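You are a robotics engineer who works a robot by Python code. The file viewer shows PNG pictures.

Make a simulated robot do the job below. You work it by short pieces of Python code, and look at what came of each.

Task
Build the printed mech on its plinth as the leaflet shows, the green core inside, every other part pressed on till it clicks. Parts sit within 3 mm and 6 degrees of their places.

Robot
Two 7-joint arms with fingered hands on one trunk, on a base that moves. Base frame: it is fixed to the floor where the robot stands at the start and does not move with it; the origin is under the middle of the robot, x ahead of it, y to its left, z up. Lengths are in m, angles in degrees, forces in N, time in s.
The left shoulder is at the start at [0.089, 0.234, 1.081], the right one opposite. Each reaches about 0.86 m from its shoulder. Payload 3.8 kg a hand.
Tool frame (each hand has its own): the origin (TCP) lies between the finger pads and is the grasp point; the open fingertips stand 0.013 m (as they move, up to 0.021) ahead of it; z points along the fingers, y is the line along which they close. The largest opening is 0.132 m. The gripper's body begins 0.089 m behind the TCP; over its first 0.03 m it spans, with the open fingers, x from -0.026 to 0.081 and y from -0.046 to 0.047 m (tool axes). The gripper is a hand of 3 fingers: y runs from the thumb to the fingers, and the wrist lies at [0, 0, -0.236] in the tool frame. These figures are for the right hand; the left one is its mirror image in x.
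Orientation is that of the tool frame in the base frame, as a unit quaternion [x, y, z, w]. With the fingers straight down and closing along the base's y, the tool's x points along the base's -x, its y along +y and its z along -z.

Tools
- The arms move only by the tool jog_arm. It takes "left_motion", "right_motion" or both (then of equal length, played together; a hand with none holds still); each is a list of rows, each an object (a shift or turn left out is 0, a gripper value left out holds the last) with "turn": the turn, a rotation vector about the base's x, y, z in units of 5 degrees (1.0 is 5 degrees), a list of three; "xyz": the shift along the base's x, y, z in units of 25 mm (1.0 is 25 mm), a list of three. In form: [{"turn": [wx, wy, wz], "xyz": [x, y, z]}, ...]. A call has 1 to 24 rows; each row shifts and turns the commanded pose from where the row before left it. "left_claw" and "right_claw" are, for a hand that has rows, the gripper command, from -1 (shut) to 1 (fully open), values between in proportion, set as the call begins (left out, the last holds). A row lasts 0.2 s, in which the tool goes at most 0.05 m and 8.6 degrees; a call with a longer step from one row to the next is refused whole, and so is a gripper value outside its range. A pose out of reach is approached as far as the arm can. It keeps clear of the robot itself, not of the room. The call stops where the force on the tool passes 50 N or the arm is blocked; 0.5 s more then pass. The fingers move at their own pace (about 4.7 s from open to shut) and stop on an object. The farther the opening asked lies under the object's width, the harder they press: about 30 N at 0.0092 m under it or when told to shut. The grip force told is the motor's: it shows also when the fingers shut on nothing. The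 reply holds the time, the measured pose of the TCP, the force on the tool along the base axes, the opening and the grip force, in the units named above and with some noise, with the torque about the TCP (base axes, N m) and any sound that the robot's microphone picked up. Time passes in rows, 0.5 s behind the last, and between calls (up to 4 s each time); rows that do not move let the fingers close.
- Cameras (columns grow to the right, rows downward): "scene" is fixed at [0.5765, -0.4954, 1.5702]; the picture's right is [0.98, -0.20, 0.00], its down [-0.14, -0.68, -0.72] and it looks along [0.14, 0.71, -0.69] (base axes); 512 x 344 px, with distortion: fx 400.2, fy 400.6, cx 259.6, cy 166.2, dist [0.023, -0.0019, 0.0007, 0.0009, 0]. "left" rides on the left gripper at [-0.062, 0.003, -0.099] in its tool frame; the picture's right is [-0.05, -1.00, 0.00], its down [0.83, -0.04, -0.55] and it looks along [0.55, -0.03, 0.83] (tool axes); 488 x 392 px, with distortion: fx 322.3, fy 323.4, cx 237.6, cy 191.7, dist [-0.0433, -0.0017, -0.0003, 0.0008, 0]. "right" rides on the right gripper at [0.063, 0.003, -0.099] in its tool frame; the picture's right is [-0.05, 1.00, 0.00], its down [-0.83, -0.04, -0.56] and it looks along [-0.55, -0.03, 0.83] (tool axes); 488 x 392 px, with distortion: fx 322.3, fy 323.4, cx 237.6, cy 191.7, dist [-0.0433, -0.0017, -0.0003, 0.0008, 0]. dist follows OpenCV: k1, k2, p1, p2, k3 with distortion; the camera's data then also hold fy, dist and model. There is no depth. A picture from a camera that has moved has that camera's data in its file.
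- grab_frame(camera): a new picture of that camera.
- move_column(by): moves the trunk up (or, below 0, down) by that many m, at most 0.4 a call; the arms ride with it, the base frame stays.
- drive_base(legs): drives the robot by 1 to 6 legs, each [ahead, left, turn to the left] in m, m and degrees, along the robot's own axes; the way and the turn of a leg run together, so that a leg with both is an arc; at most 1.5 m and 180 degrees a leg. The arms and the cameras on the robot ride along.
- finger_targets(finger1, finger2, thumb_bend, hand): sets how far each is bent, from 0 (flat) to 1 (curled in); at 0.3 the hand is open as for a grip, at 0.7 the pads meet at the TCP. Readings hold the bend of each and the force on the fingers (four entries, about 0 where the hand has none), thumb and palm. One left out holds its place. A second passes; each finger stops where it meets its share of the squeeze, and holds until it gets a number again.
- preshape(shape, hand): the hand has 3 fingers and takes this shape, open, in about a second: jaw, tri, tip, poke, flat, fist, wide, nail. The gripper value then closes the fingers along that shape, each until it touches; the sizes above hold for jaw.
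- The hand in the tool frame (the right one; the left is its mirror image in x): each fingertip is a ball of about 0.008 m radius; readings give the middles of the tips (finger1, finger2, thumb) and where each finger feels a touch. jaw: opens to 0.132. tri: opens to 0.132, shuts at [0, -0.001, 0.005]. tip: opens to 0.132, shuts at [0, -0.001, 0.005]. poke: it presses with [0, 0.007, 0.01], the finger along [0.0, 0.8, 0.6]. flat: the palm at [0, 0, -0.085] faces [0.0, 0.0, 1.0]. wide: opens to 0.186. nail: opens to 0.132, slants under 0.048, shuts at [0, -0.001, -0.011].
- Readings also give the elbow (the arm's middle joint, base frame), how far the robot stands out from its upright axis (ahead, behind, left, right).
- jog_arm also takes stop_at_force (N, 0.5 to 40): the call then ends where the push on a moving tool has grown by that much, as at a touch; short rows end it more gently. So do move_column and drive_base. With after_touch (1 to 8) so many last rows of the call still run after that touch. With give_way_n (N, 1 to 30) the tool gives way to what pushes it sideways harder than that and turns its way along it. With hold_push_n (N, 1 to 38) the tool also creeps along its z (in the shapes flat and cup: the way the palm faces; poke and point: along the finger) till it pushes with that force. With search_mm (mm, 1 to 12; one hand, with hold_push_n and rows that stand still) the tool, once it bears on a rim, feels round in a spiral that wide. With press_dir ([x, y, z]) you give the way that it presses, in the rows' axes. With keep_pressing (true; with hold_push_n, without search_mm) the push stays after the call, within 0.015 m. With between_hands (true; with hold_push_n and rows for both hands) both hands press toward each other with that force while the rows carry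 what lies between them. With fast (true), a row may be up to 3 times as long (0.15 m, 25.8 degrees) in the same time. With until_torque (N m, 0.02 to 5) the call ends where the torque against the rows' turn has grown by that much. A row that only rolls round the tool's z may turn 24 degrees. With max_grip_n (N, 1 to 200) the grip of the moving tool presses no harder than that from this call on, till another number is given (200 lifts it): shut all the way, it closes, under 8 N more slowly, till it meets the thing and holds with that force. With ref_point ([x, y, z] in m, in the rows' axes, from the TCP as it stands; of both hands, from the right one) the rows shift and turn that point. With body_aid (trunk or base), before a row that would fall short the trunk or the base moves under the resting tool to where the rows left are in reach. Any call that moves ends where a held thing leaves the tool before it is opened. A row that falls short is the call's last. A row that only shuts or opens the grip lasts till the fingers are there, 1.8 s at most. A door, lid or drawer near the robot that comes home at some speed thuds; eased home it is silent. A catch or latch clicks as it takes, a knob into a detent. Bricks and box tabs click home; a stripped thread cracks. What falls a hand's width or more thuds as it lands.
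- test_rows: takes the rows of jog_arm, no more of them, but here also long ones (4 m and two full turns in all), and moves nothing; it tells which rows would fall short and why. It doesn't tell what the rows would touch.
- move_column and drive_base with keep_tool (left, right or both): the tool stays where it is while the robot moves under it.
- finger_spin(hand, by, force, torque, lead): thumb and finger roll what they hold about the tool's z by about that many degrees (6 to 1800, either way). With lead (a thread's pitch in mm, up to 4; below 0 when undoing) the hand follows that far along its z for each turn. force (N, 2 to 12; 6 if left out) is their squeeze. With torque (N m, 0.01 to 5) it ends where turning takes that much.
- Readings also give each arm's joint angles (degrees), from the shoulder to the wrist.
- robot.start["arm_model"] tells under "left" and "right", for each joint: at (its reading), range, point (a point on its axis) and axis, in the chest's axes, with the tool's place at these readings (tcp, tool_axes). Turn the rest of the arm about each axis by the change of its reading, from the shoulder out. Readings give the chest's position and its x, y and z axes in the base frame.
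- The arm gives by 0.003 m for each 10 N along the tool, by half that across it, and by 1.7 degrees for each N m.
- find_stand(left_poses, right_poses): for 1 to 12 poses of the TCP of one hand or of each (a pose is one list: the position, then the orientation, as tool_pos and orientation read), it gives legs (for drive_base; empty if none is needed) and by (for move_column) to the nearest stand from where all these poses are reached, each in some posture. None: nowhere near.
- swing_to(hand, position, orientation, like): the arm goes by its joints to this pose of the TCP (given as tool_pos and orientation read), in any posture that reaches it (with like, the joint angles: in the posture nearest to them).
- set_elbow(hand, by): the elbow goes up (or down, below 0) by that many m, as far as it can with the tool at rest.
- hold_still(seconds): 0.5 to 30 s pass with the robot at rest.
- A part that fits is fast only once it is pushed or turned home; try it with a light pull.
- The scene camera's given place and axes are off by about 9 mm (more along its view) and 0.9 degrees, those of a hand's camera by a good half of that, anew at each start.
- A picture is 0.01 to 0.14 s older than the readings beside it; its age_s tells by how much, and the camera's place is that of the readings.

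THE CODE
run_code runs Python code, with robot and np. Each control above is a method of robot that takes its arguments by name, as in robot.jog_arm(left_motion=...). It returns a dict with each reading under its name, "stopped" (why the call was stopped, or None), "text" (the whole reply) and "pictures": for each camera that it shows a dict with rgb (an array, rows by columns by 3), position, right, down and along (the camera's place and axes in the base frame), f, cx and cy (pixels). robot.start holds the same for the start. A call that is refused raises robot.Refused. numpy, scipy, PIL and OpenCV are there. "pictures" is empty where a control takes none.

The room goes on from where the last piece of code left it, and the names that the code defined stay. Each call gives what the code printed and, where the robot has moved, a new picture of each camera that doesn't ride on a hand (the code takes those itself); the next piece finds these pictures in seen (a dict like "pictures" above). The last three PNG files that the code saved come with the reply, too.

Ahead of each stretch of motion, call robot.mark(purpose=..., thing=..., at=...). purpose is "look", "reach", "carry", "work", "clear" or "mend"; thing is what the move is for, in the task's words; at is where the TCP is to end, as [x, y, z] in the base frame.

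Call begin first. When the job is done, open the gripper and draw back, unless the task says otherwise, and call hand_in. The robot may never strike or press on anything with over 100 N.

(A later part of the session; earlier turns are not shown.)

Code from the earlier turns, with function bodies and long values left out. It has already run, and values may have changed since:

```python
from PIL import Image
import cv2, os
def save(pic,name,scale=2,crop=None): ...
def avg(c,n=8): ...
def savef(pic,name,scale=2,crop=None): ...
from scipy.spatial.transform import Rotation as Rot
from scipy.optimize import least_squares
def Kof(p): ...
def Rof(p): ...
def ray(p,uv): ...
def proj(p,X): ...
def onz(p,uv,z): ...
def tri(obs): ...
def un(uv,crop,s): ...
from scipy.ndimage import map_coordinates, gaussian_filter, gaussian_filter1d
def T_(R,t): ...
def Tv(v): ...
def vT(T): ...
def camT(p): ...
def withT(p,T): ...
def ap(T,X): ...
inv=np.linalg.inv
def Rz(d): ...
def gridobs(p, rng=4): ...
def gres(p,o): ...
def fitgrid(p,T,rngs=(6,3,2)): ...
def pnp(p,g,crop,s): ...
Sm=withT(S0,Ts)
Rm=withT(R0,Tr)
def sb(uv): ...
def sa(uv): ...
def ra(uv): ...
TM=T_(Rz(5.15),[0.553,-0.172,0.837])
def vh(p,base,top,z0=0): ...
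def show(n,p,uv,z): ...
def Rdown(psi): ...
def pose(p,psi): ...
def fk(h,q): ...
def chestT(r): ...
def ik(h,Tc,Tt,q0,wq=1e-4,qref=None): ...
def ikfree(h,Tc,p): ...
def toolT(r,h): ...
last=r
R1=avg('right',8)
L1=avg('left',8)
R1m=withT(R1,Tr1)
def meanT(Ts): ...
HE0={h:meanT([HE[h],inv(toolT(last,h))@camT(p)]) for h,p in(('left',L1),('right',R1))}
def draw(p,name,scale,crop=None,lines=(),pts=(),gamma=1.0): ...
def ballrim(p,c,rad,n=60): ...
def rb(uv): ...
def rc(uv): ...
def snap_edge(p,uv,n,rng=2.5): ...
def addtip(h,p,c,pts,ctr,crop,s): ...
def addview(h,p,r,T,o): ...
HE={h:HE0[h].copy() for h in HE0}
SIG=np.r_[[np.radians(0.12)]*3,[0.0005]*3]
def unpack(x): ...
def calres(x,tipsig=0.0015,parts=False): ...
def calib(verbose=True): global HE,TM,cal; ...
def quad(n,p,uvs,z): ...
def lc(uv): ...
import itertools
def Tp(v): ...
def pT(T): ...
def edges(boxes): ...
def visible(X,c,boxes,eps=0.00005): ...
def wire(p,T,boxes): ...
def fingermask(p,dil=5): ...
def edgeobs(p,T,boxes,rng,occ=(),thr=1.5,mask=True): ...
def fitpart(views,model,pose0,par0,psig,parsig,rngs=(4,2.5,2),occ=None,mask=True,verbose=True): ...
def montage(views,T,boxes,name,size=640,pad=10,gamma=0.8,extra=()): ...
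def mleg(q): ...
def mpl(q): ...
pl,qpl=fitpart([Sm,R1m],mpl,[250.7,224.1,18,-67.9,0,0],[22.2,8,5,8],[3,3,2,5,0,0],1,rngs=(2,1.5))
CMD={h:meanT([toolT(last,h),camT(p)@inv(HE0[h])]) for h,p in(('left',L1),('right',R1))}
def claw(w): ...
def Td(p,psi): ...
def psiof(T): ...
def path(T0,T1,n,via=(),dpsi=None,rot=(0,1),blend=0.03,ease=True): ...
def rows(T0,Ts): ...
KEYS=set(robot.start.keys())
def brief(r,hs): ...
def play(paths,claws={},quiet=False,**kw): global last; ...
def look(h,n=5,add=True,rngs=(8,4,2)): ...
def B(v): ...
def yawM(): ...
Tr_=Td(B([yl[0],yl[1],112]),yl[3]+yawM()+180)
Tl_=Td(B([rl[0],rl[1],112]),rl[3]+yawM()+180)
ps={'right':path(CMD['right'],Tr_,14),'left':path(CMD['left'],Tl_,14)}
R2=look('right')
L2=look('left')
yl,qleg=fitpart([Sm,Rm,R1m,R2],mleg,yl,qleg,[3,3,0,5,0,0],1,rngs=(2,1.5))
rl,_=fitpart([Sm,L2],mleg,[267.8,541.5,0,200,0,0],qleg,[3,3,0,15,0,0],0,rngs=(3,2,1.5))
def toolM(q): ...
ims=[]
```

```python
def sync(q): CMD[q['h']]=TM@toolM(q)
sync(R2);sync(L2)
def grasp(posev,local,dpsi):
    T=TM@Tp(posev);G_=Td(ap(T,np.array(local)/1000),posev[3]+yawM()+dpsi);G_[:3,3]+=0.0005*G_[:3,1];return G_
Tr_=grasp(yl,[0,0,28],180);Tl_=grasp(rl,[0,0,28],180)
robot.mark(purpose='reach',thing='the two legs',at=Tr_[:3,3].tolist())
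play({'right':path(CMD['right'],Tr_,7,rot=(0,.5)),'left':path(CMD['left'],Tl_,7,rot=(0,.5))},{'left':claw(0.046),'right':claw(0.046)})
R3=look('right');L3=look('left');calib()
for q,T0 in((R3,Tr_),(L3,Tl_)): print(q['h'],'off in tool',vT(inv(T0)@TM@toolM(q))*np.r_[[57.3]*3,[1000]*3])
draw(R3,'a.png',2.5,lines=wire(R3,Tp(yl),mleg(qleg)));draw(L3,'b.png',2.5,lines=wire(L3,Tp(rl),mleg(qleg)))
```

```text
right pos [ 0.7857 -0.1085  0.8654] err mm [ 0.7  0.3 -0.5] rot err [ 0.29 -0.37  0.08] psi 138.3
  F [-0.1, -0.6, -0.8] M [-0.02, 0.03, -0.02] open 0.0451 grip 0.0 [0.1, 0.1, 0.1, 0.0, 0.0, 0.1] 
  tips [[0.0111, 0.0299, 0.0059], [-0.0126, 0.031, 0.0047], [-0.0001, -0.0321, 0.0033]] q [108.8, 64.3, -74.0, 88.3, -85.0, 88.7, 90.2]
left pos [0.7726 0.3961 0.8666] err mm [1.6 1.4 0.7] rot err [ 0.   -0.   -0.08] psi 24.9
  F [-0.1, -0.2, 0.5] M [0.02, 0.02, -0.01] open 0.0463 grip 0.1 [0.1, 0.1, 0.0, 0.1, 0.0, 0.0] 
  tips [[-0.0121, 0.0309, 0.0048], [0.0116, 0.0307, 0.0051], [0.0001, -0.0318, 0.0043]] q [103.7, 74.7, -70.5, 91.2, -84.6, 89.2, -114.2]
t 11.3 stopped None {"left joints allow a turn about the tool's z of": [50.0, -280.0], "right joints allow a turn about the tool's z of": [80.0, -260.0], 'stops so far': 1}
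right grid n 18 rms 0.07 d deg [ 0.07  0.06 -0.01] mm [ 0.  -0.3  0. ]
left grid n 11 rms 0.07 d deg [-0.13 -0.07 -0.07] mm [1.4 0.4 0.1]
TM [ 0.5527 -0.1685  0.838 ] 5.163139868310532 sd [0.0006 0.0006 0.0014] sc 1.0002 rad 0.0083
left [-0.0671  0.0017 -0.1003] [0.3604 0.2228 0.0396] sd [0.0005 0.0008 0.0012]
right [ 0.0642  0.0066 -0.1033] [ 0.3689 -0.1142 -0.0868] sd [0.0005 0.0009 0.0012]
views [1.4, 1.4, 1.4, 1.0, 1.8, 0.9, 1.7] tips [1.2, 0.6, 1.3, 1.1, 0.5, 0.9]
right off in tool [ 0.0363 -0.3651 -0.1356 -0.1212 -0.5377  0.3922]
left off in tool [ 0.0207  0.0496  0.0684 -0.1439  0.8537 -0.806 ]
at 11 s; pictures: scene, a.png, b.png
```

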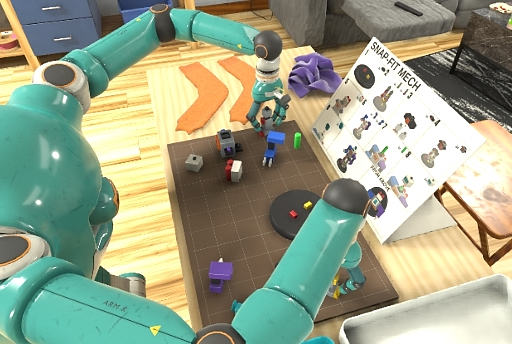

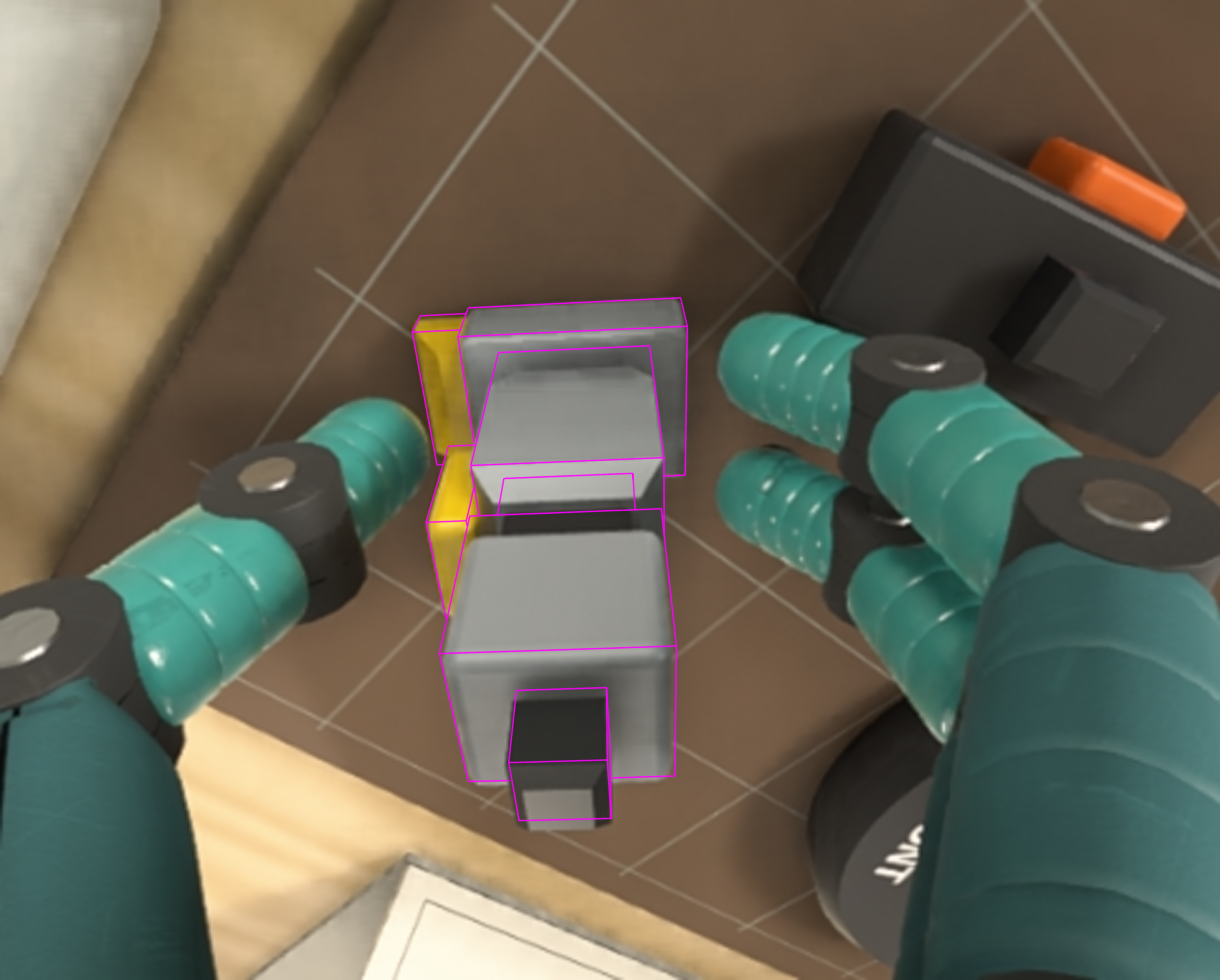

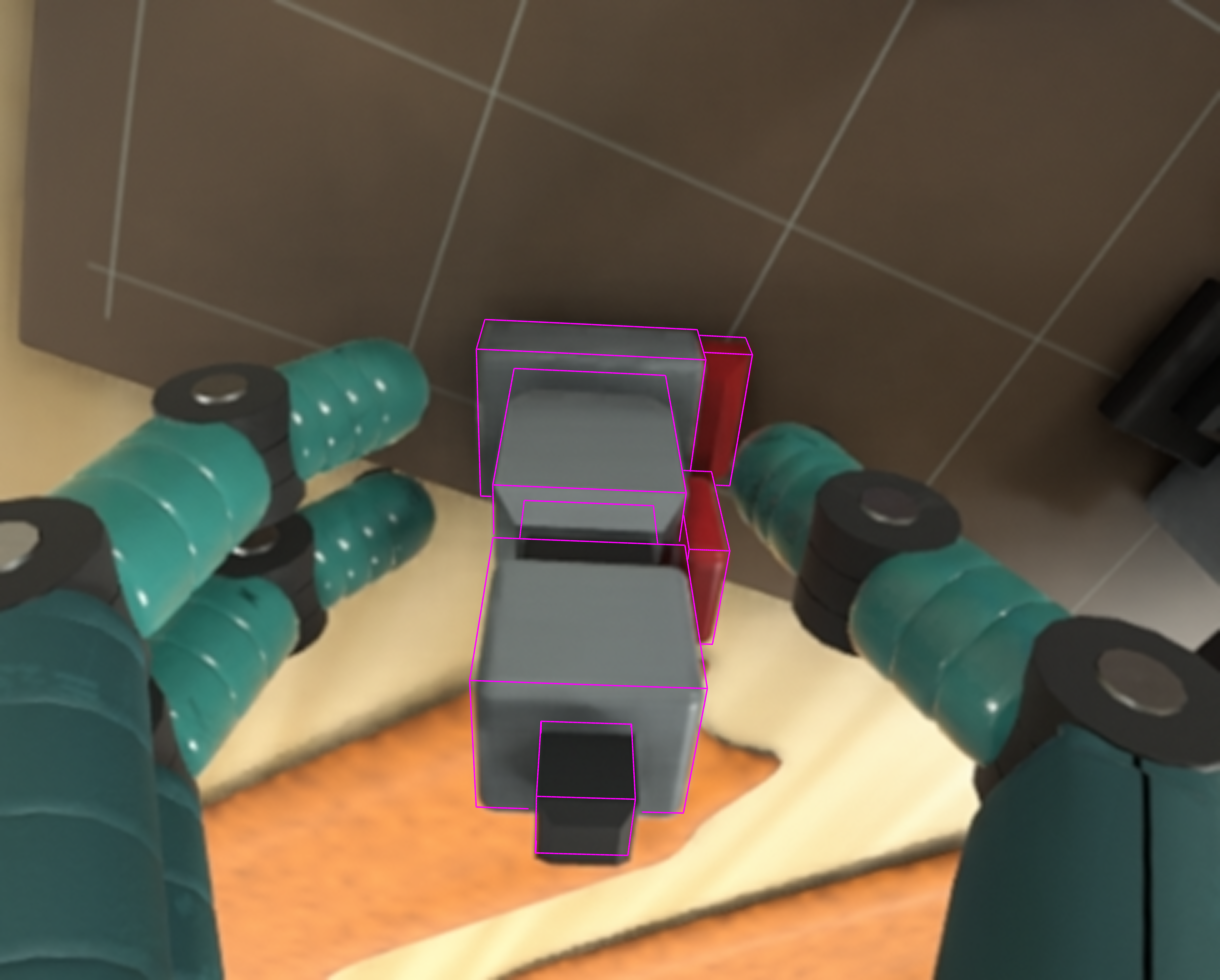

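```python
def mleg(q):
    fb,ff,fw,fh,sx,sy,sh,tx,ty,t0,t1,pw,ph,toe,kx,ky,k0,k1,s0=q
    return [(-fb,ff,-fw,fw,0,fh),(-sx,sx,-sy,sy,s0,sh),(-tx+2,tx-2,-ty+2,ty-2,fh,t0,0),(-tx,tx,-ty,ty,t0,t1),(-pw,pw,-pw,pw,t1,ph),(ff,toe,-fw+1,fw-1,0,7),(sx,kx,-ky,ky,k0,k1),(-pw+1,pw-1,-pw+1,pw-1,ph,ph+2.5,0)]
qleg=np.r_[qleg,18];qleg[9]=58.3
yl,qleg=fitpart([Sm,Rm,R1m,R2,R3],mleg,yl,qleg,[3,3,0,5,0,0],1,rngs=(3,2,1.5))
rl,_=fitpart([Sm,L2,L3],mleg,rl,qleg,[3,3,0,15,0,0],0,rngs=(3,2,1.5))
def mkref(p,T,boxes,rng=2.5,occ=(),mask=True):
    o=edgeobs(p,T,boxes,rng,occ,mask=mask);E=edges(boxes);A=E[o[:,0].astype(int)];X=A[:,0]+o[:,1:2]*(A[:,1]-A[:,0])
    W=ap(T,X);d=ray(p,o[:,2:4]);W2=p['position']+d*np.linalg.norm(W-p['position'],axis=1)[:,None]
    D=A[:,1]-A[:,0];D/=np.linalg.norm(D,axis=1)[:,None];k=o[:,6]>0.25
    return dict(X=ap(inv(T),W2)[k],D=D[k],w=o[k,6],mask=mask)
def track(p,ref,T0,rngs=(8,5,3,2),sig=(3,3,4,1.5,1.5,1.0),verbose=True):
    img=16*np.sqrt(np.clip(np.asarray(p['rgb'],float),0,255));h,w=img.shape[:2];M=fingermask(p,3) if ref['mask'] else np.zeros((h,w),bool);v=np.zeros(6);sg=np.r_[np.radians(sig[:3]),np.array(sig[3:])/1000]
    for rng in rngs:
        T=T0@Tv(v);U=proj(p,ap(T,ref['X']));Tn=proj(p,ap(T,ref['X']+ref['D']*0.001))-U;Tn/=np.linalg.norm(Tn,axis=1)[:,None];s=np.arange(-rng-2,rng+2.01,0.2);O=[]
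        for i,(uv,t) in enumerate(zip(U,Tn)):
            if not(4<uv[0]<w-5 and 4<uv[1]<h-5) or M[int(uv[1]),int(uv[0])]: continue
            n=np.array([-t[1],t[0]]);Q=uv+s[:,None,None]*n+np.array([-1.2,0,1.2])[None,:,None]*t
            I=np.stack([map_coordinates(img[...,ch],[Q[...,1],Q[...,0]],order=1,mode='nearest').mean(1) for ch in range(3)],1)
            g=np.linalg.norm(gaussian_filter1d(I,3.5,axis=0,order=1,mode='nearest'),axis=1)*5
            pk=[j for j in range(10,len(s)-10) if g[j]>=g[j-1] and g[j]>g[j+1] and g[j]>1.5]
            if not pk: continue
            m=max(pk,key=lambda j:g[j]*np.exp(-0.5*(s[j]/rng)**2));O.append(np.r_[i,uv+s[m]*n,n,min(1,g[m]/10,ref['w'][i])])
        O=np.array(O);X=ref['X'][O[:,0].astype(int)]
        r=least_squares(lambda z:np.r_[((proj(p,ap(T0@Tv(z),X))-O[:,1:3])*O[:,3:5]).sum(1)*O[:,5],z/sg],v,x_scale=sg,loss='cauchy',f_scale=max(0.6,rng/3));v=r.x
    if verbose: print('track n',len(O),'med',np.round(np.median(np.abs(r.fun)),2),'d deg',np.round(np.degrees(v[:3]),2),'mm',np.round(v[3:]*1000,2))
    return T0@Tv(v)
REF={'right':mkref(R3,Tp(yl),mleg(qleg)),'left':mkref(L3,Tp(rl),mleg(qleg))}
INH={'right':inv(toolM(R3))@Tp(yl),'left':inv(toolM(L3))@Tp(rl)}
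BOX={'right':mleg(qleg),'left':mleg(qleg)}
def held(q,**kw):
    h=q['h'];T=track(q,REF[h],toolM(q)@INH[h],**kw);INH[h]=inv(toolM(q))@T;print('  part in mat',np.round(pT(T),2));return T
play({'right':[CMD['right']],'left':[CMD['left']]},{'left':-1,'right':-1})
R4=look('right',add=False);L4=look('left',add=False)
for q,n in((R4,'a.png'),(L4,'b.png')):
    T=held(q);draw(q,n,3.5,(90,90,390,370),lines=wire(q,T,BOX[q['h']]))
```

```text
n [57, 70, 91, 181, 287] med 0.23 pose [237.16  38.12   0.   -46.82   0.     0.  ] par [18.1 18.1 13.9 12.1 12.1 11.1 45.8 10.9 10.  58.9 76.9  4.5 85.3 26.4 16.9  7.  35.5 53.  19.9]
n [24, 190, 264] med 0.28 pose [268.01 541.03   0.   199.19   0.     0.  ] par [18.1 18.1 13.9 12.1 12.1 11.1 45.8 10.9 10.  58.9 76.9  4.5 85.3 26.4 16.9  7.  35.5 53.  19.9]
right pos [ 0.7857 -0.1085  0.8658] err mm [ 0.7  0.3 -0.1] rot err [ 0.34 -0.48  0.08] psi 138.3
  F [0.4, -0.3, 0.6] M [-0.01, 0.02, 0.01] open 0.02 grip 29.9 [16.0, 14.9, 0.0, 0.1, 29.6, 0.0] 
  tips [[0.0123, 0.0179, 0.005], [-0.0118, 0.0176, 0.0054], [-0.0007, -0.017, 0.003]] q [108.9, 64.3, -73.9, 88.3, -85.0, 88.7, 90.2]
left pos [0.7724 0.3963 0.8667] err mm [1.4 1.6 0.8] rot err [-0.16 -0.04  0.02] psi 25.0
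  F [0.7, 1.3, 0.2] M [0.0, 0.0, 0.01] open 0.0224 grip 29.8 [13.5, 13.0, 0.0, 0.1, 26.3, 0.1] 
  tips [[-0.0118, 0.0169, 0.0059], [0.0116, 0.0173, 0.0048], [-0.0001, -0.0183, 0.0022]] q [103.7, 74.7, -70.5, 91.2, -84.5, 89.2, -114.2]
t 13.2 stopped None {'left_mean force': [0.04, -0.03, 0.23], 'left_touch': [[-0.0112, 0.0128, 0.0041], [0.0112, 0.0124, 0.005], [-0.0001, -0.0117, 0.0018]], 'right_mean force': [-0.16, 0.14, 0.4], 'right_touch': [[0.012, 0.0125, 0.0054], [-0.0097, 0.0139, 0.0049], [0.0004, -0.0116, 0.0031]], "left joints allow a turn about the tool's z of": [50.0, -280.0], "right joints allow a turn about the tool's z of": [80.0, -260.0], 'stops so far': 1}
right grid n 17 rms 0.05 d deg [ 0.03  0.02 -0.03] mm [ 0.1 -0.3 -0. ]
left grid n 12 rms 0.07 d deg [-0.19 -0.1  -0.04] mm [0.8 0.1 0.1]
track n 163 med 0.26 d deg [0.1  0.19 2.68] mm [ 1.   -0.34  1.46]
  part in mat [237.56  37.15   1.85 -44.14   0.19   0.15]
track n 143 med 0.33 d deg [ 1.73 -1.03 -1.24] mm [ 2.1  -0.86 -2.16]
  part in mat [ 265.58  541.31   -2.06 -162.02    1.83   -0.99]
at 13 s; pictures: scene, a.png, b.png
```

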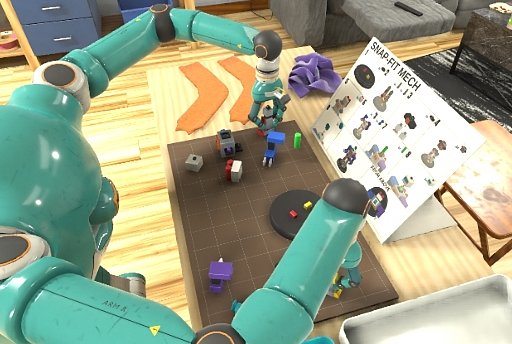

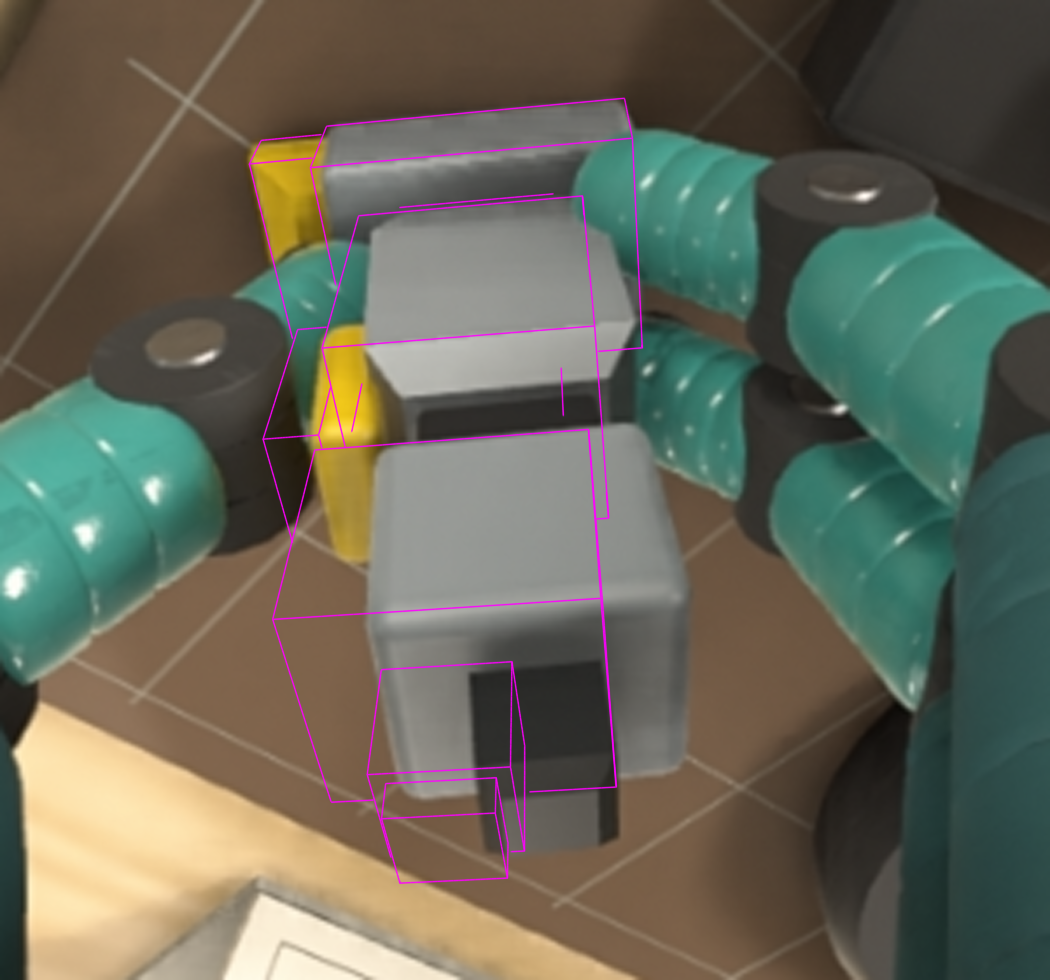

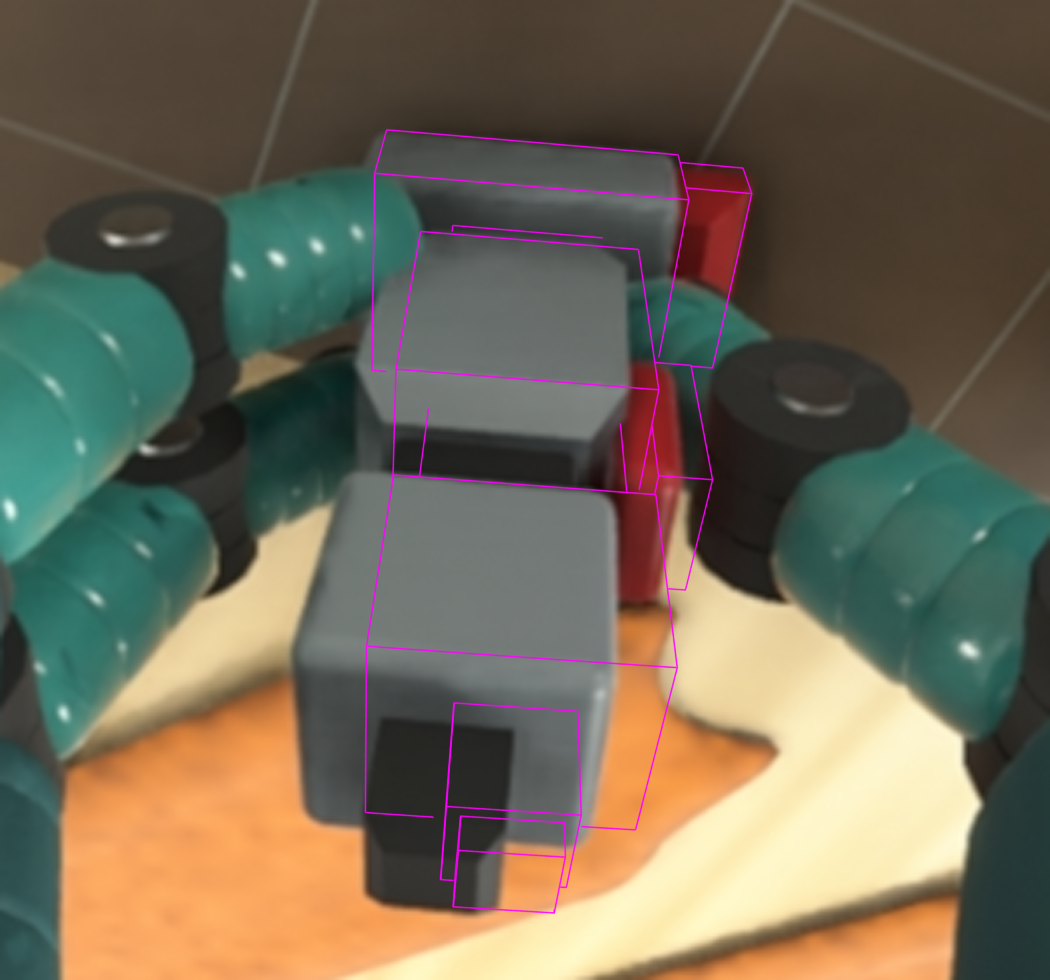

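```python
def coarse(p,ref,T0,piv,sig=(3,6,3,1.2,1.2,0.7),N=1500,seed=0):
    img=16*np.sqrt(np.clip(np.asarray(p['rgb'],float),0,255));rs=np.random.RandomState(seed)
    gx=np.stack([gaussian_filter(img[...,c],0.9,order=(0,1)) for c in range(3)],-1);gy=np.stack([gaussian_filter(img[...,c],0.9,order=(1,0)) for c in range(3)],-1)
    J=[(gx*gx).sum(-1),(gx*gy).sum(-1),(gy*gy).sum(-1)];m=J[0]+J[2]+25
    M=~fingermask(p,1) if ref['mask'] else 1
    J=[j/m*M for j in J]
    U=proj(p,ap(T0,ref['X']));t=proj(p,ap(T0,ref['X']+ref['D']*0.001))-U;t/=np.linalg.norm(t,axis=1)[:,None];n=np.c_[-t[:,1],t[:,0]]
    sg=np.r_[np.radians(sig[:3]),np.array(sig[3:])/1000];Pv=T_(np.eye(3),piv);mu=np.zeros(6);C=np.diag(sg**2)
    for it,bl in enumerate((3,3,2.5,2,1.5,1.2,1,0.7)):
        Jb=[gaussian_filter(j,bl) for j in J];V=rs.multivariate_normal(mu,C,N if it==0 else N//3)
        X=np.einsum('nij,kj->nki',Rot.from_rotvec(V[:,:3]).as_matrix(),ref['X']-piv)+piv+V[:,None,3:]
        u=proj(p,ap(T0,X.reshape(-1,3)));a=[map_coordinates(j,[u[:,1],u[:,0]],order=1).reshape(len(V),-1) for j in Jb]
        s=((a[0]*n[:,0]**2+2*a[1]*n[:,0]*n[:,1]+a[2]*n[:,1]**2)*ref['w']).sum(1)/ref['w'].sum()*(1-0.01*((V/sg)**2).sum(1))
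        E=V[np.argsort(-s)[:30]];mu=E.mean(0);C=np.cov(E.T)*1.3+np.diag((sg*0.02)**2)
    return T0@Pv@Tv(E[0])@inv(Pv)
def held(q,sig=(3,6,3,1.2,1.2,0.7),fine=(1,1,1,0.7,0.7,0.5)):
    h=q['h'];T=coarse(q,REF[h],toolM(q)@INH[h],ap(inv(INH[h]),[0,0,0.005]),sig)
    T=track(q,REF[h],T,rngs=(2.5,2),sig=fine);INH[h]=inv(toolM(q))@T;print('  part in mat',np.round(pT(T),2),'grip point',np.round(ap(inv(INH[h]),[0,0,0.005])*1000,1),'up in tool',np.round(np.degrees(INH[h][:2,2]),1));return T
for q,n in((R4,'a.png'),(L4,'b.png')):
    INH[q['h']]=inv(toolM(q))@Tp(yl if q is R4 else rl)
    T=held(q);draw(q,n,3.5,(90,90,390,370),lines=wire(q,T,BOX[q['h']]))
```

```text
track n 218 med 0.21 d deg [0.34 0.   0.24] mm [ 0.03 -0.15  0.55]
  part in mat [238.14  36.89   1.21 -46.03   0.04  -4.59] grip point [ 0.   0.3 21.8] up in tool [-0.4  4.5]
track n 202 med 0.21 d deg [-0.49  0.16 -0.14] mm [-0.15  0.24  0.74]
  part in mat [ 266.55  540.29    1.41 -160.81    0.45   -4.04] grip point [-1.  -0.4 22.6] up in tool [0.4 4. ]
at 13 s; pictures: a.png, b.png
```

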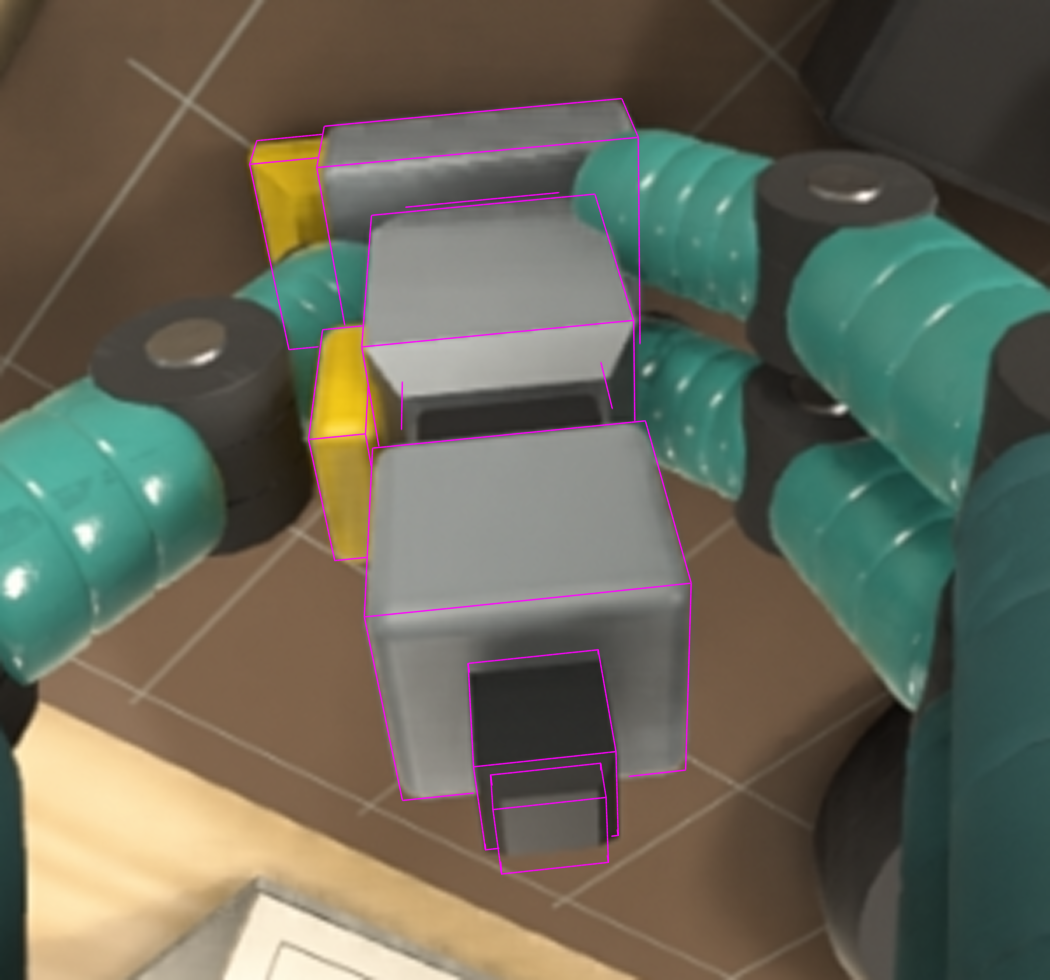

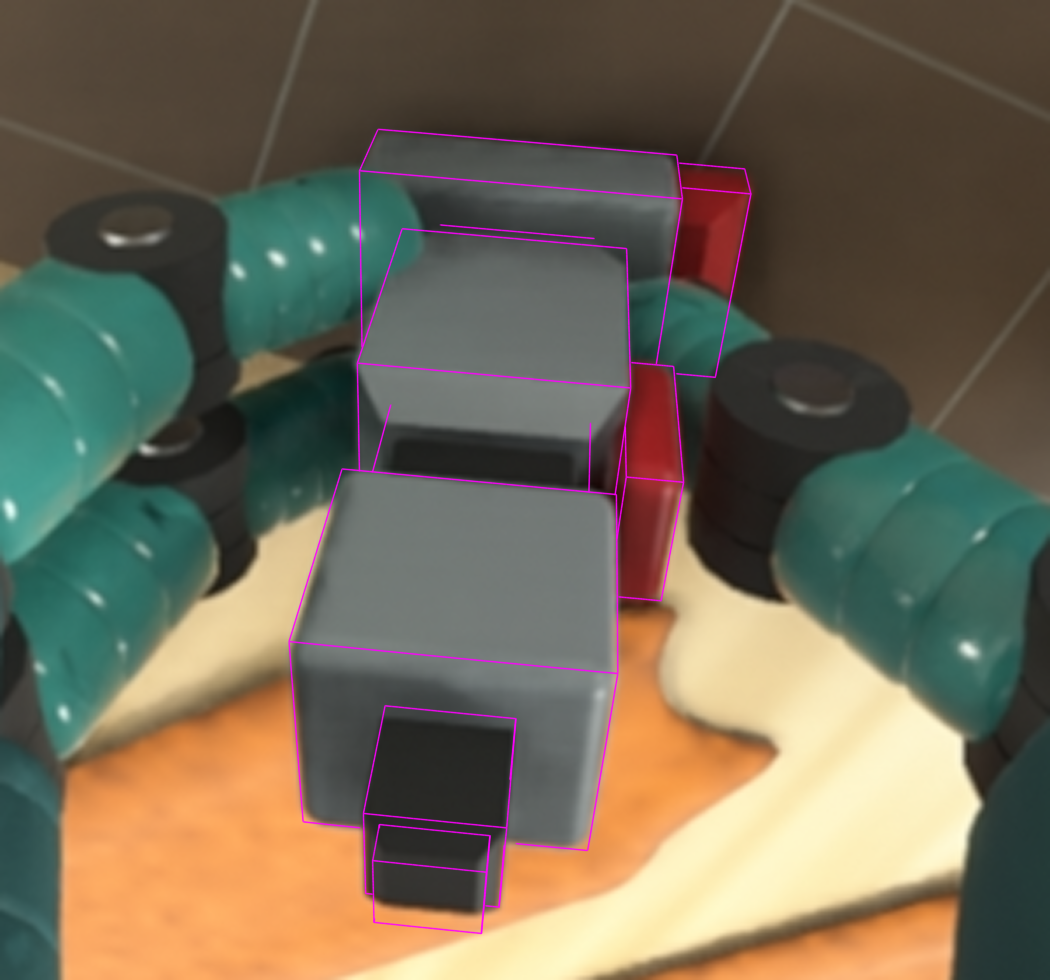

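```python
MECH=Tp(pl)   # origin: middle of the plinth top
def tr(x,y,z): return T_(np.eye(3),np.array([x,y,z],float)/1000)
def toolfor(h,Tpart): return TM@Tpart@inv(INH[h])
def up(T,d): return T[:3,3]+[0,0,d]
def report(T,goal): print('  part vs goal',np.round(pT(inv(goal)@T),2))
goal=MECH@tr(0,22,0)
T1=toolfor('right',goal@tr(0,0,20))
robot.mark(purpose='carry',thing='yellow leg',at=toolfor('right',goal)[:3,3].tolist())
play({'right':path(CMD['right'],T1,13,via=[up(CMD['right'],0.055),up(T1,0.015)],rot=(0.15,0.9))})
R5=look('right');T=held(R5);report(T,goal)
draw(R5,'a.png',2.5,lines=wire(R5,T,BOX['right'])+wire(R5,MECH,mpl(qpl)))
L5=look('left',add=False);held(L5);
```

```text
right pos [0.8033 0.0858 0.903 ] err mm [ 1.2 -0.3  0.4] rot err [-0.01 -0.54  0.06] psi 115.2
  F [0.6, -0.4, 0.3] M [0.01, -0.01, -0.02] open 0.02 grip 30.5 [15.9, 15.3, 0.0, 0.1, 29.7, 0.0] 
  tips [[0.0112, 0.0168, 0.0051], [-0.0118, 0.0176, 0.0054], [-0.0007, -0.017, 0.003]] q [119.6, 37.1, -74.9, 67.2, -81.2, 90.7, 121.4]
t 16.2 stopped None {'left_touch': [[-0.0116, 0.012, 0.0033], [0.0104, 0.0127, 0.005], [-0.0005, -0.0115, 0.0022]], 'right_touch': [[0.0115, 0.013, 0.0054], [-0.0105, 0.0138, 0.0051], [0.0002, -0.0121, 0.003]], "right joints allow a turn about the tool's z of": [50.0, -290.0], 'stops so far': 1}
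right grid n 12 rms 0.06 d deg [-0.05  0.13  0.11] mm [-0.5 -0.4  0.6]
track n 209 med 0.21 d deg [ 0.21 -0.08  0.12] mm [ 0.13 -0.12  0.26]
  part in mat [272.71 230.67  37.09 -69.11   0.56  -0.57] grip point [-0.3  0.3 21.9] up in tool [-0.2  5. ]
  part vs goal [ 1.31  1.33 19.22  0.13  0.56 -0.57]
left grid n 12 rms 0.07 d deg [-0.19 -0.1  -0.04] mm [0.8 0.1 0.1]
track n 198 med 0.19 d deg [-0.16  0.17 -0.18] mm [-0.19  0.06  0.05]
  part in mat [ 266.69  540.1     1.43 -160.85    0.36   -4.02] grip point [-1.  -0.4 22.5] up in tool [0.3 4. ]
at 16 s; pictures: scene, a.png
```

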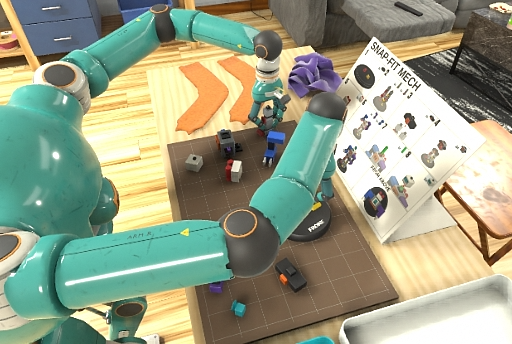

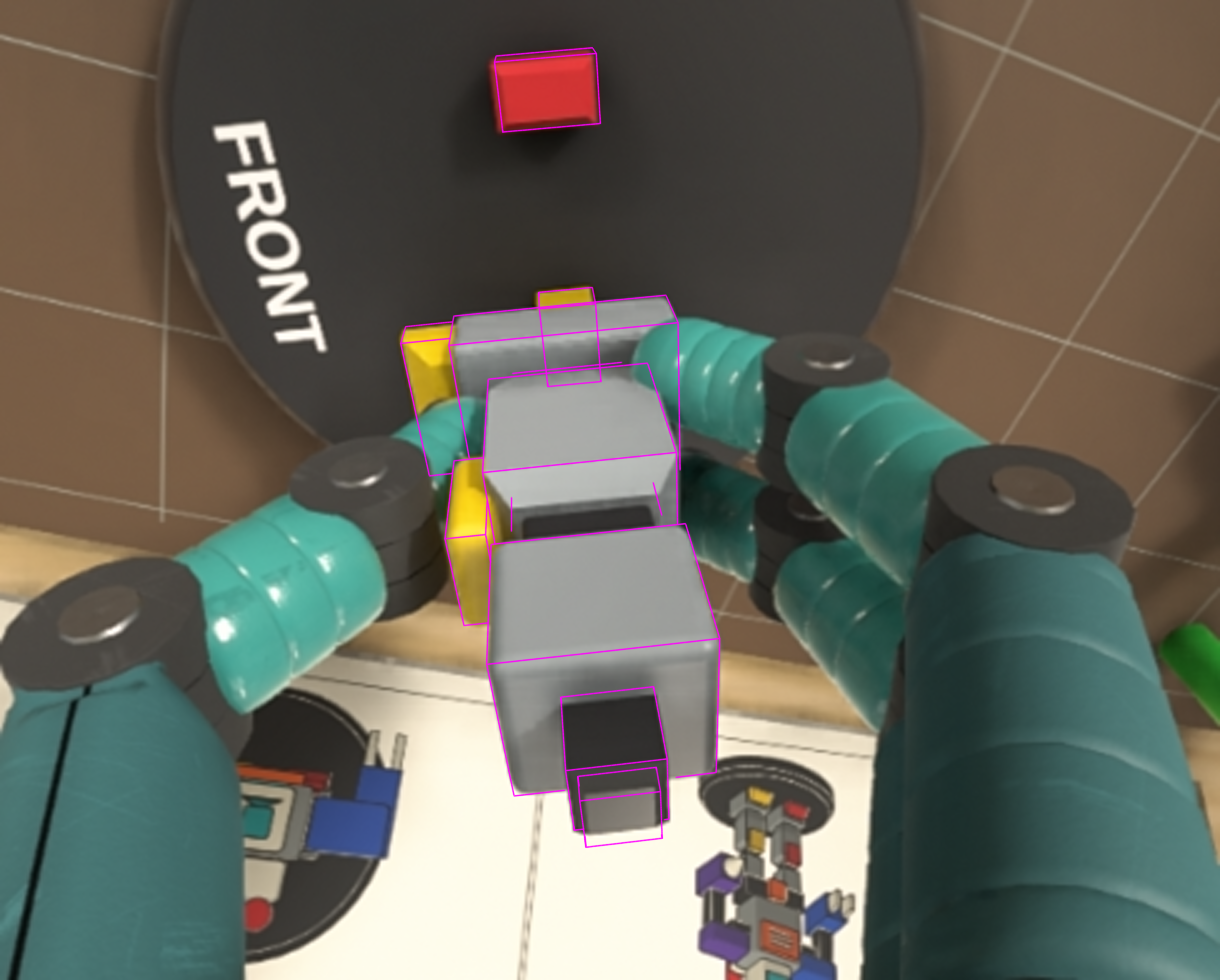

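```python
sync(R5)
T1=toolfor('right',goal@tr(0,0,10.5))
play({'right':path(CMD['right'],T1,3)})
R6=look('right');T=held(R6,sig=(1,1,1,.5,.5,.5));report(T,goal)
q=dict(R6);q['rgb']=R5['rgb'][260:392,90:360][::-1,::-1];savef(q,'b.png',5)
draw(R6,'a.png',4,(110,0,360,250),lines=wire(R6,T,BOX['right'])+wire(R6,MECH,mpl(qpl)))
```

```text
right pos [0.8018 0.0864 0.8926] err mm [-0.2  0.1 -0.6] rot err [-0.19 -0.11  0.1 ] psi 115.1
  F [0.6, -0.6, -0.6] M [-0.01, -0.01, 0.0] open 0.02 grip 29.8 [15.9, 15.3, 0.0, 0.0, 29.8, 0.1] 
  tips [[0.0112, 0.0168, 0.0051], [-0.0118, 0.0176, 0.0054], [-0.0007, -0.017, 0.003]] q [118.8, 37.0, -75.0, 67.4, -81.1, 90.2, 121.4]
t 17.1 stopped None {'left_touch': [[-0.0102, 0.0116, 0.0042], [0.0109, 0.0116, 0.0031], [0.0001, -0.0129, 0.0015]], 'right_touch': [[0.0111, 0.0135, 0.0053], [-0.0113, 0.0122, 0.0055], [-0.0001, -0.012, 0.0027]], "right joints allow a turn about the tool's z of": [50.0, -290.0], 'stops so far': 1}
right grid n 12 rms 0.07 d deg [ 0.08  0.09 -0.  ] mm [ 0.2 -0.1  0.2]
track n 208 med 0.21 d deg [0.21 0.03 0.03] mm [0.03 0.   0.17]
  part in mat [270.17 231.5   28.44 -69.2    0.01  -0.09] grip point [-0.3  0.3 21.9] up in tool [-0.1  5. ]
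  part vs goal [-0.36 -0.75 10.57  0.05  0.01 -0.09]
at 17 s; pictures: scene, b.png, a.png
```

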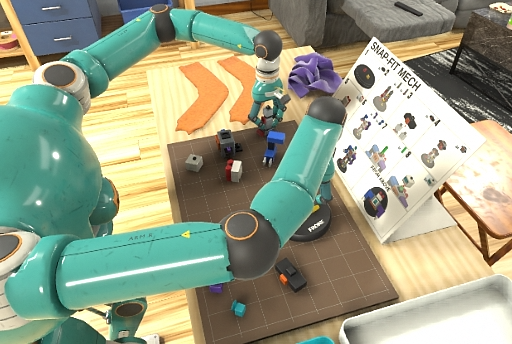

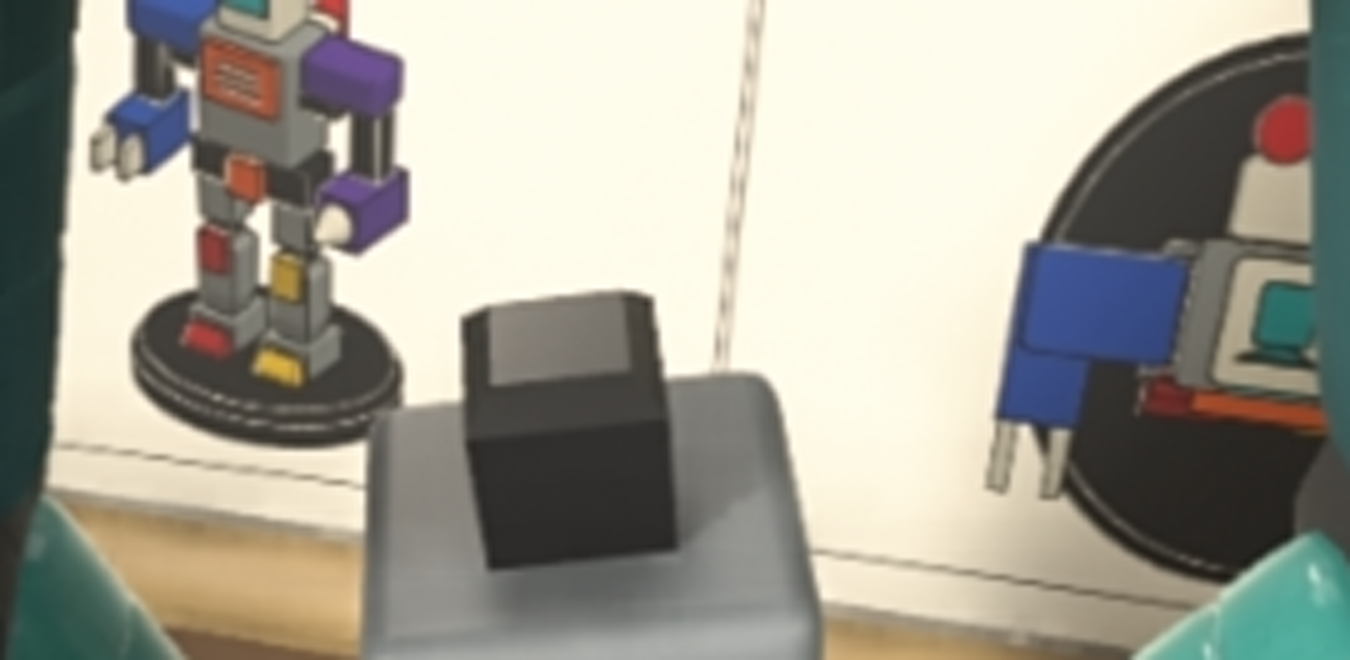

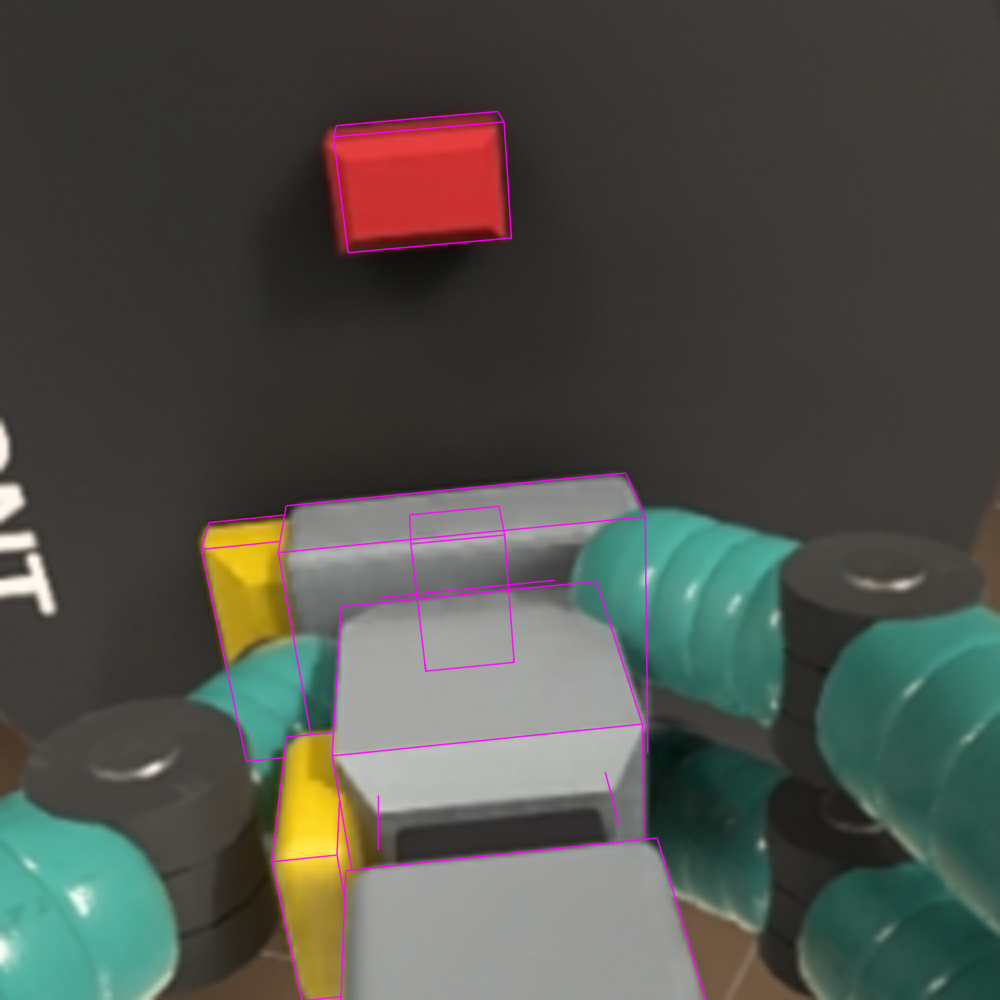

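```python
T5=toolM(R5)@INH['right'];T6=toolM(R6)@INH['right']
pl,qpl=fitpart([Sm,R1m,R5,R6],mpl,pl,qpl,[3,3,2,5,0,0],1,rngs=(2,1.5),occ=[(),(),[(T5,BOX['right'])],[(T6,BOX['right'])]])
MECH=Tp(pl);goal=MECH@tr(0,22,0);report(T6,goal)
sync(R6)
robot.mark(purpose='work',thing='yellow leg',at=toolfor('right',goal)[:3,3].tolist())
r=play({'right':[toolfor('right',goal@tr(0,0,z)) for z in (9.5,8,6.5,5,3.5,2,1,0,-1,-2)]},stop_at_force=8)
R7=look('right',add=False);T=held(R7,sig=(2,2,2,.8,.8,1));report(T,goal)
draw(R7,'a.png',3,(90,20,390,370),lines=wire(R7,T,BOX['right'])+wire(R7,MECH,mpl(qpl)[:1]))
```

```text
n [11, 30, 38, 41] med 0.14 pose [250.35 223.62  17.16 -69.45   0.     0.  ] par [21.7  7.5  5.1  8.9]
  part vs goal [-0.42 -0.68 11.27  0.26  0.01 -0.09]
right pos [0.8023 0.0853 0.8833] err mm [ 0.3 -0.9  3.3] rot err [-0.22  0.07 -0.37] psi 114.5
  F [2.1, -1.3, 5.5] M [-0.21, -0.16, -0.03] open 0.02 grip 30.6 [14.7, 14.4, 0.0, 0.0, 38.7, 0.0] 
  tips [[0.0112, 0.0168, 0.0051], [-0.0121, 0.017, 0.0049], [-0.0007, -0.017, 0.003]] q [117.9, 36.5, -75.3, 66.7, -81.5, 89.6, 121.4]
t 19.4 stopped None {'left_touch': [[-0.0105, 0.0127, 0.004], [0.0107, 0.0114, 0.0042], [-0.0004, -0.0115, 0.0019]], 'right_touch': [[0.0107, 0.0121, 0.0029], [-0.0101, 0.0124, 0.004], [-0.0003, -0.0128, 0.0054]], "right joints allow a turn about the tool's z of": [50.0, -290.0], 'heard': 'snap', 'stops so far': 1}
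right grid n 9 rms 0.01 d deg [ 0.11 -0.12  0.01] mm [1.2 0.1 0.3]
track n 210 med 0.22 d deg [ 0.25 -0.05  0.21] mm [ 0.12 -0.02  0.27]
  part in mat [271.56 231.11  17.74 -69.6   -0.27  -0.06] grip point [-0.5  0.3 21.9] up in tool [-0.1  4.9]
  part vs goal [ 0.43  0.49  0.58 -0.15 -0.27 -0.06]
at 19 s; pictures: scene, a.png
```

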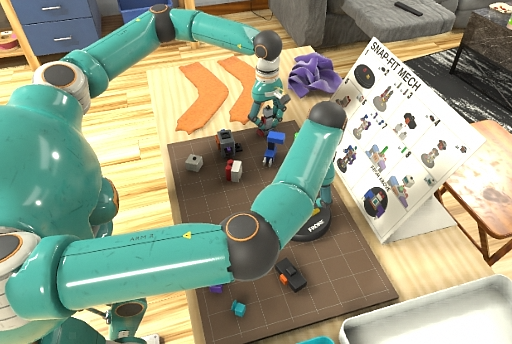

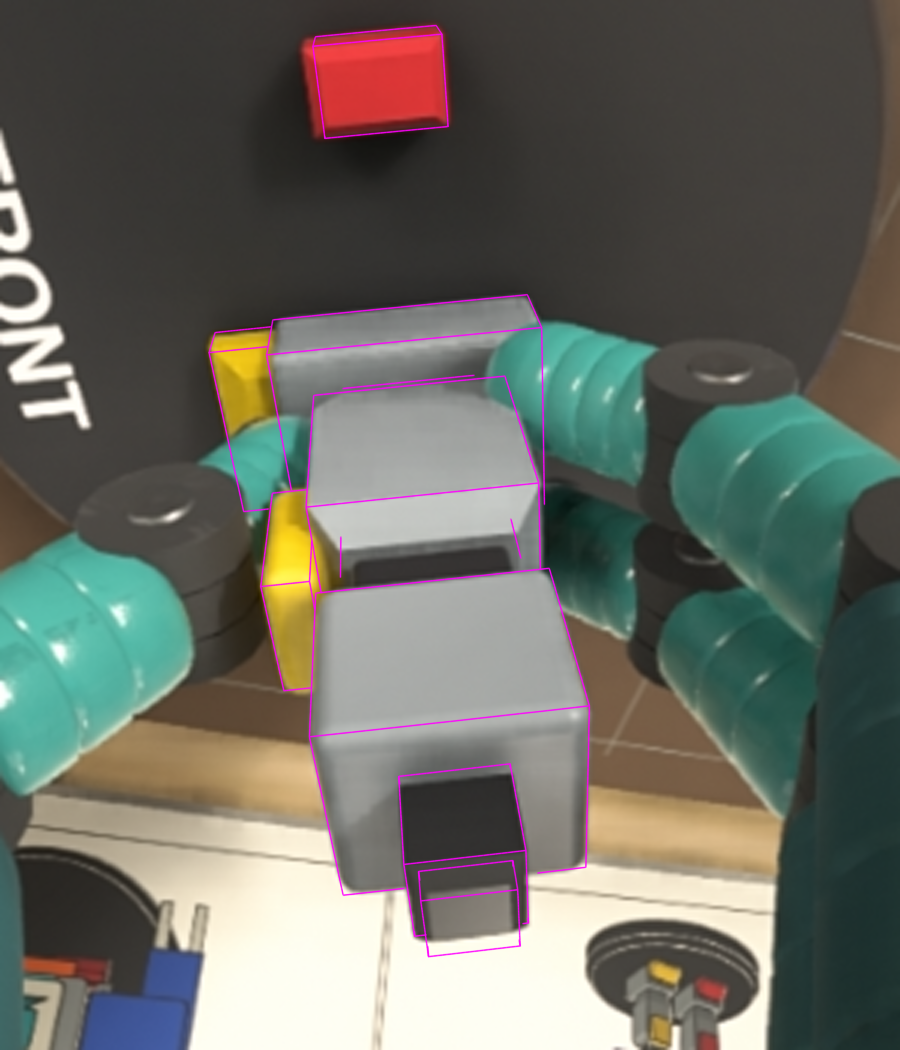

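```python
def lift(h,dz):
    T=CMD[h].copy();T[2,3]+=dz;return T
def pull(h,dz):
    T1=lift(h,dz);return play({h:[lift(h,dz*0.6),T1,T1,T1,T1]})
r=pull('right',0.0036)
R8=look('right',add=False);T=held(R8,sig=(1,1,1,.5,.5,.5));report(T,goal)
fitpart([R8],lambda q:mpl(q)[:1],pl,qpl,[3,3,0,0,0,0],0,rngs=(2,1.5));
```

```text
right pos [0.8022 0.0854 0.8834] err mm [ 0.2 -0.8 -0.2] rot err [-0.24  0.18 -0.37] psi 114.5
  F [2.6, 0.1, -1.6] M [-0.14, -0.12, 0.0] open 0.02 grip 30.6 [14.4, 14.0, 0.1, 0.0, 34.4, 0.1] 
  tips [[0.0112, 0.0168, 0.0051], [-0.0121, 0.017, 0.0049], [-0.0007, -0.017, 0.003]] q [118.0, 36.5, -75.4, 66.9, -81.5, 89.6, 121.6]
t 20.5 stopped None {'left_mean force': [0.1, -0.12, -0.29], 'left_touch': [[-0.0101, 0.0107, 0.0046], [0.0109, 0.0104, 0.0042], [0.0003, -0.0127, 0.0025]], 'right_mean force': [2.91, -0.36, -1.13], 'right_touch': [[0.0104, 0.0122, 0.0043], [-0.0105, 0.013, 0.0044], [0.0, -0.0126, 0.0047]], "right joints allow a turn about the tool's z of": [50.0, -290.0], 'stops so far': 1}
right grid n 9 rms 0.01 d deg [ 0.06 -0.17 -0.05] mm [ 1.3 -0.1  0.2]
track n 209 med 0.21 d deg [ 0.15 -0.03  0.04] mm [0.06 0.01 0.08]
  part in mat [271.57 231.02  17.74 -69.52  -0.27  -0.14] grip point [-0.6  0.2 22. ] up in tool [-0.   4.9]
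  part vs goal [ 0.52  0.47  0.58 -0.07 -0.27 -0.14]
n [44] med 0.09 pose [250.35 223.76  17.16 -69.45   0.     0.  ] par [21.7  7.5  5.1  8.9]
at 21 s; pictures: scene
```

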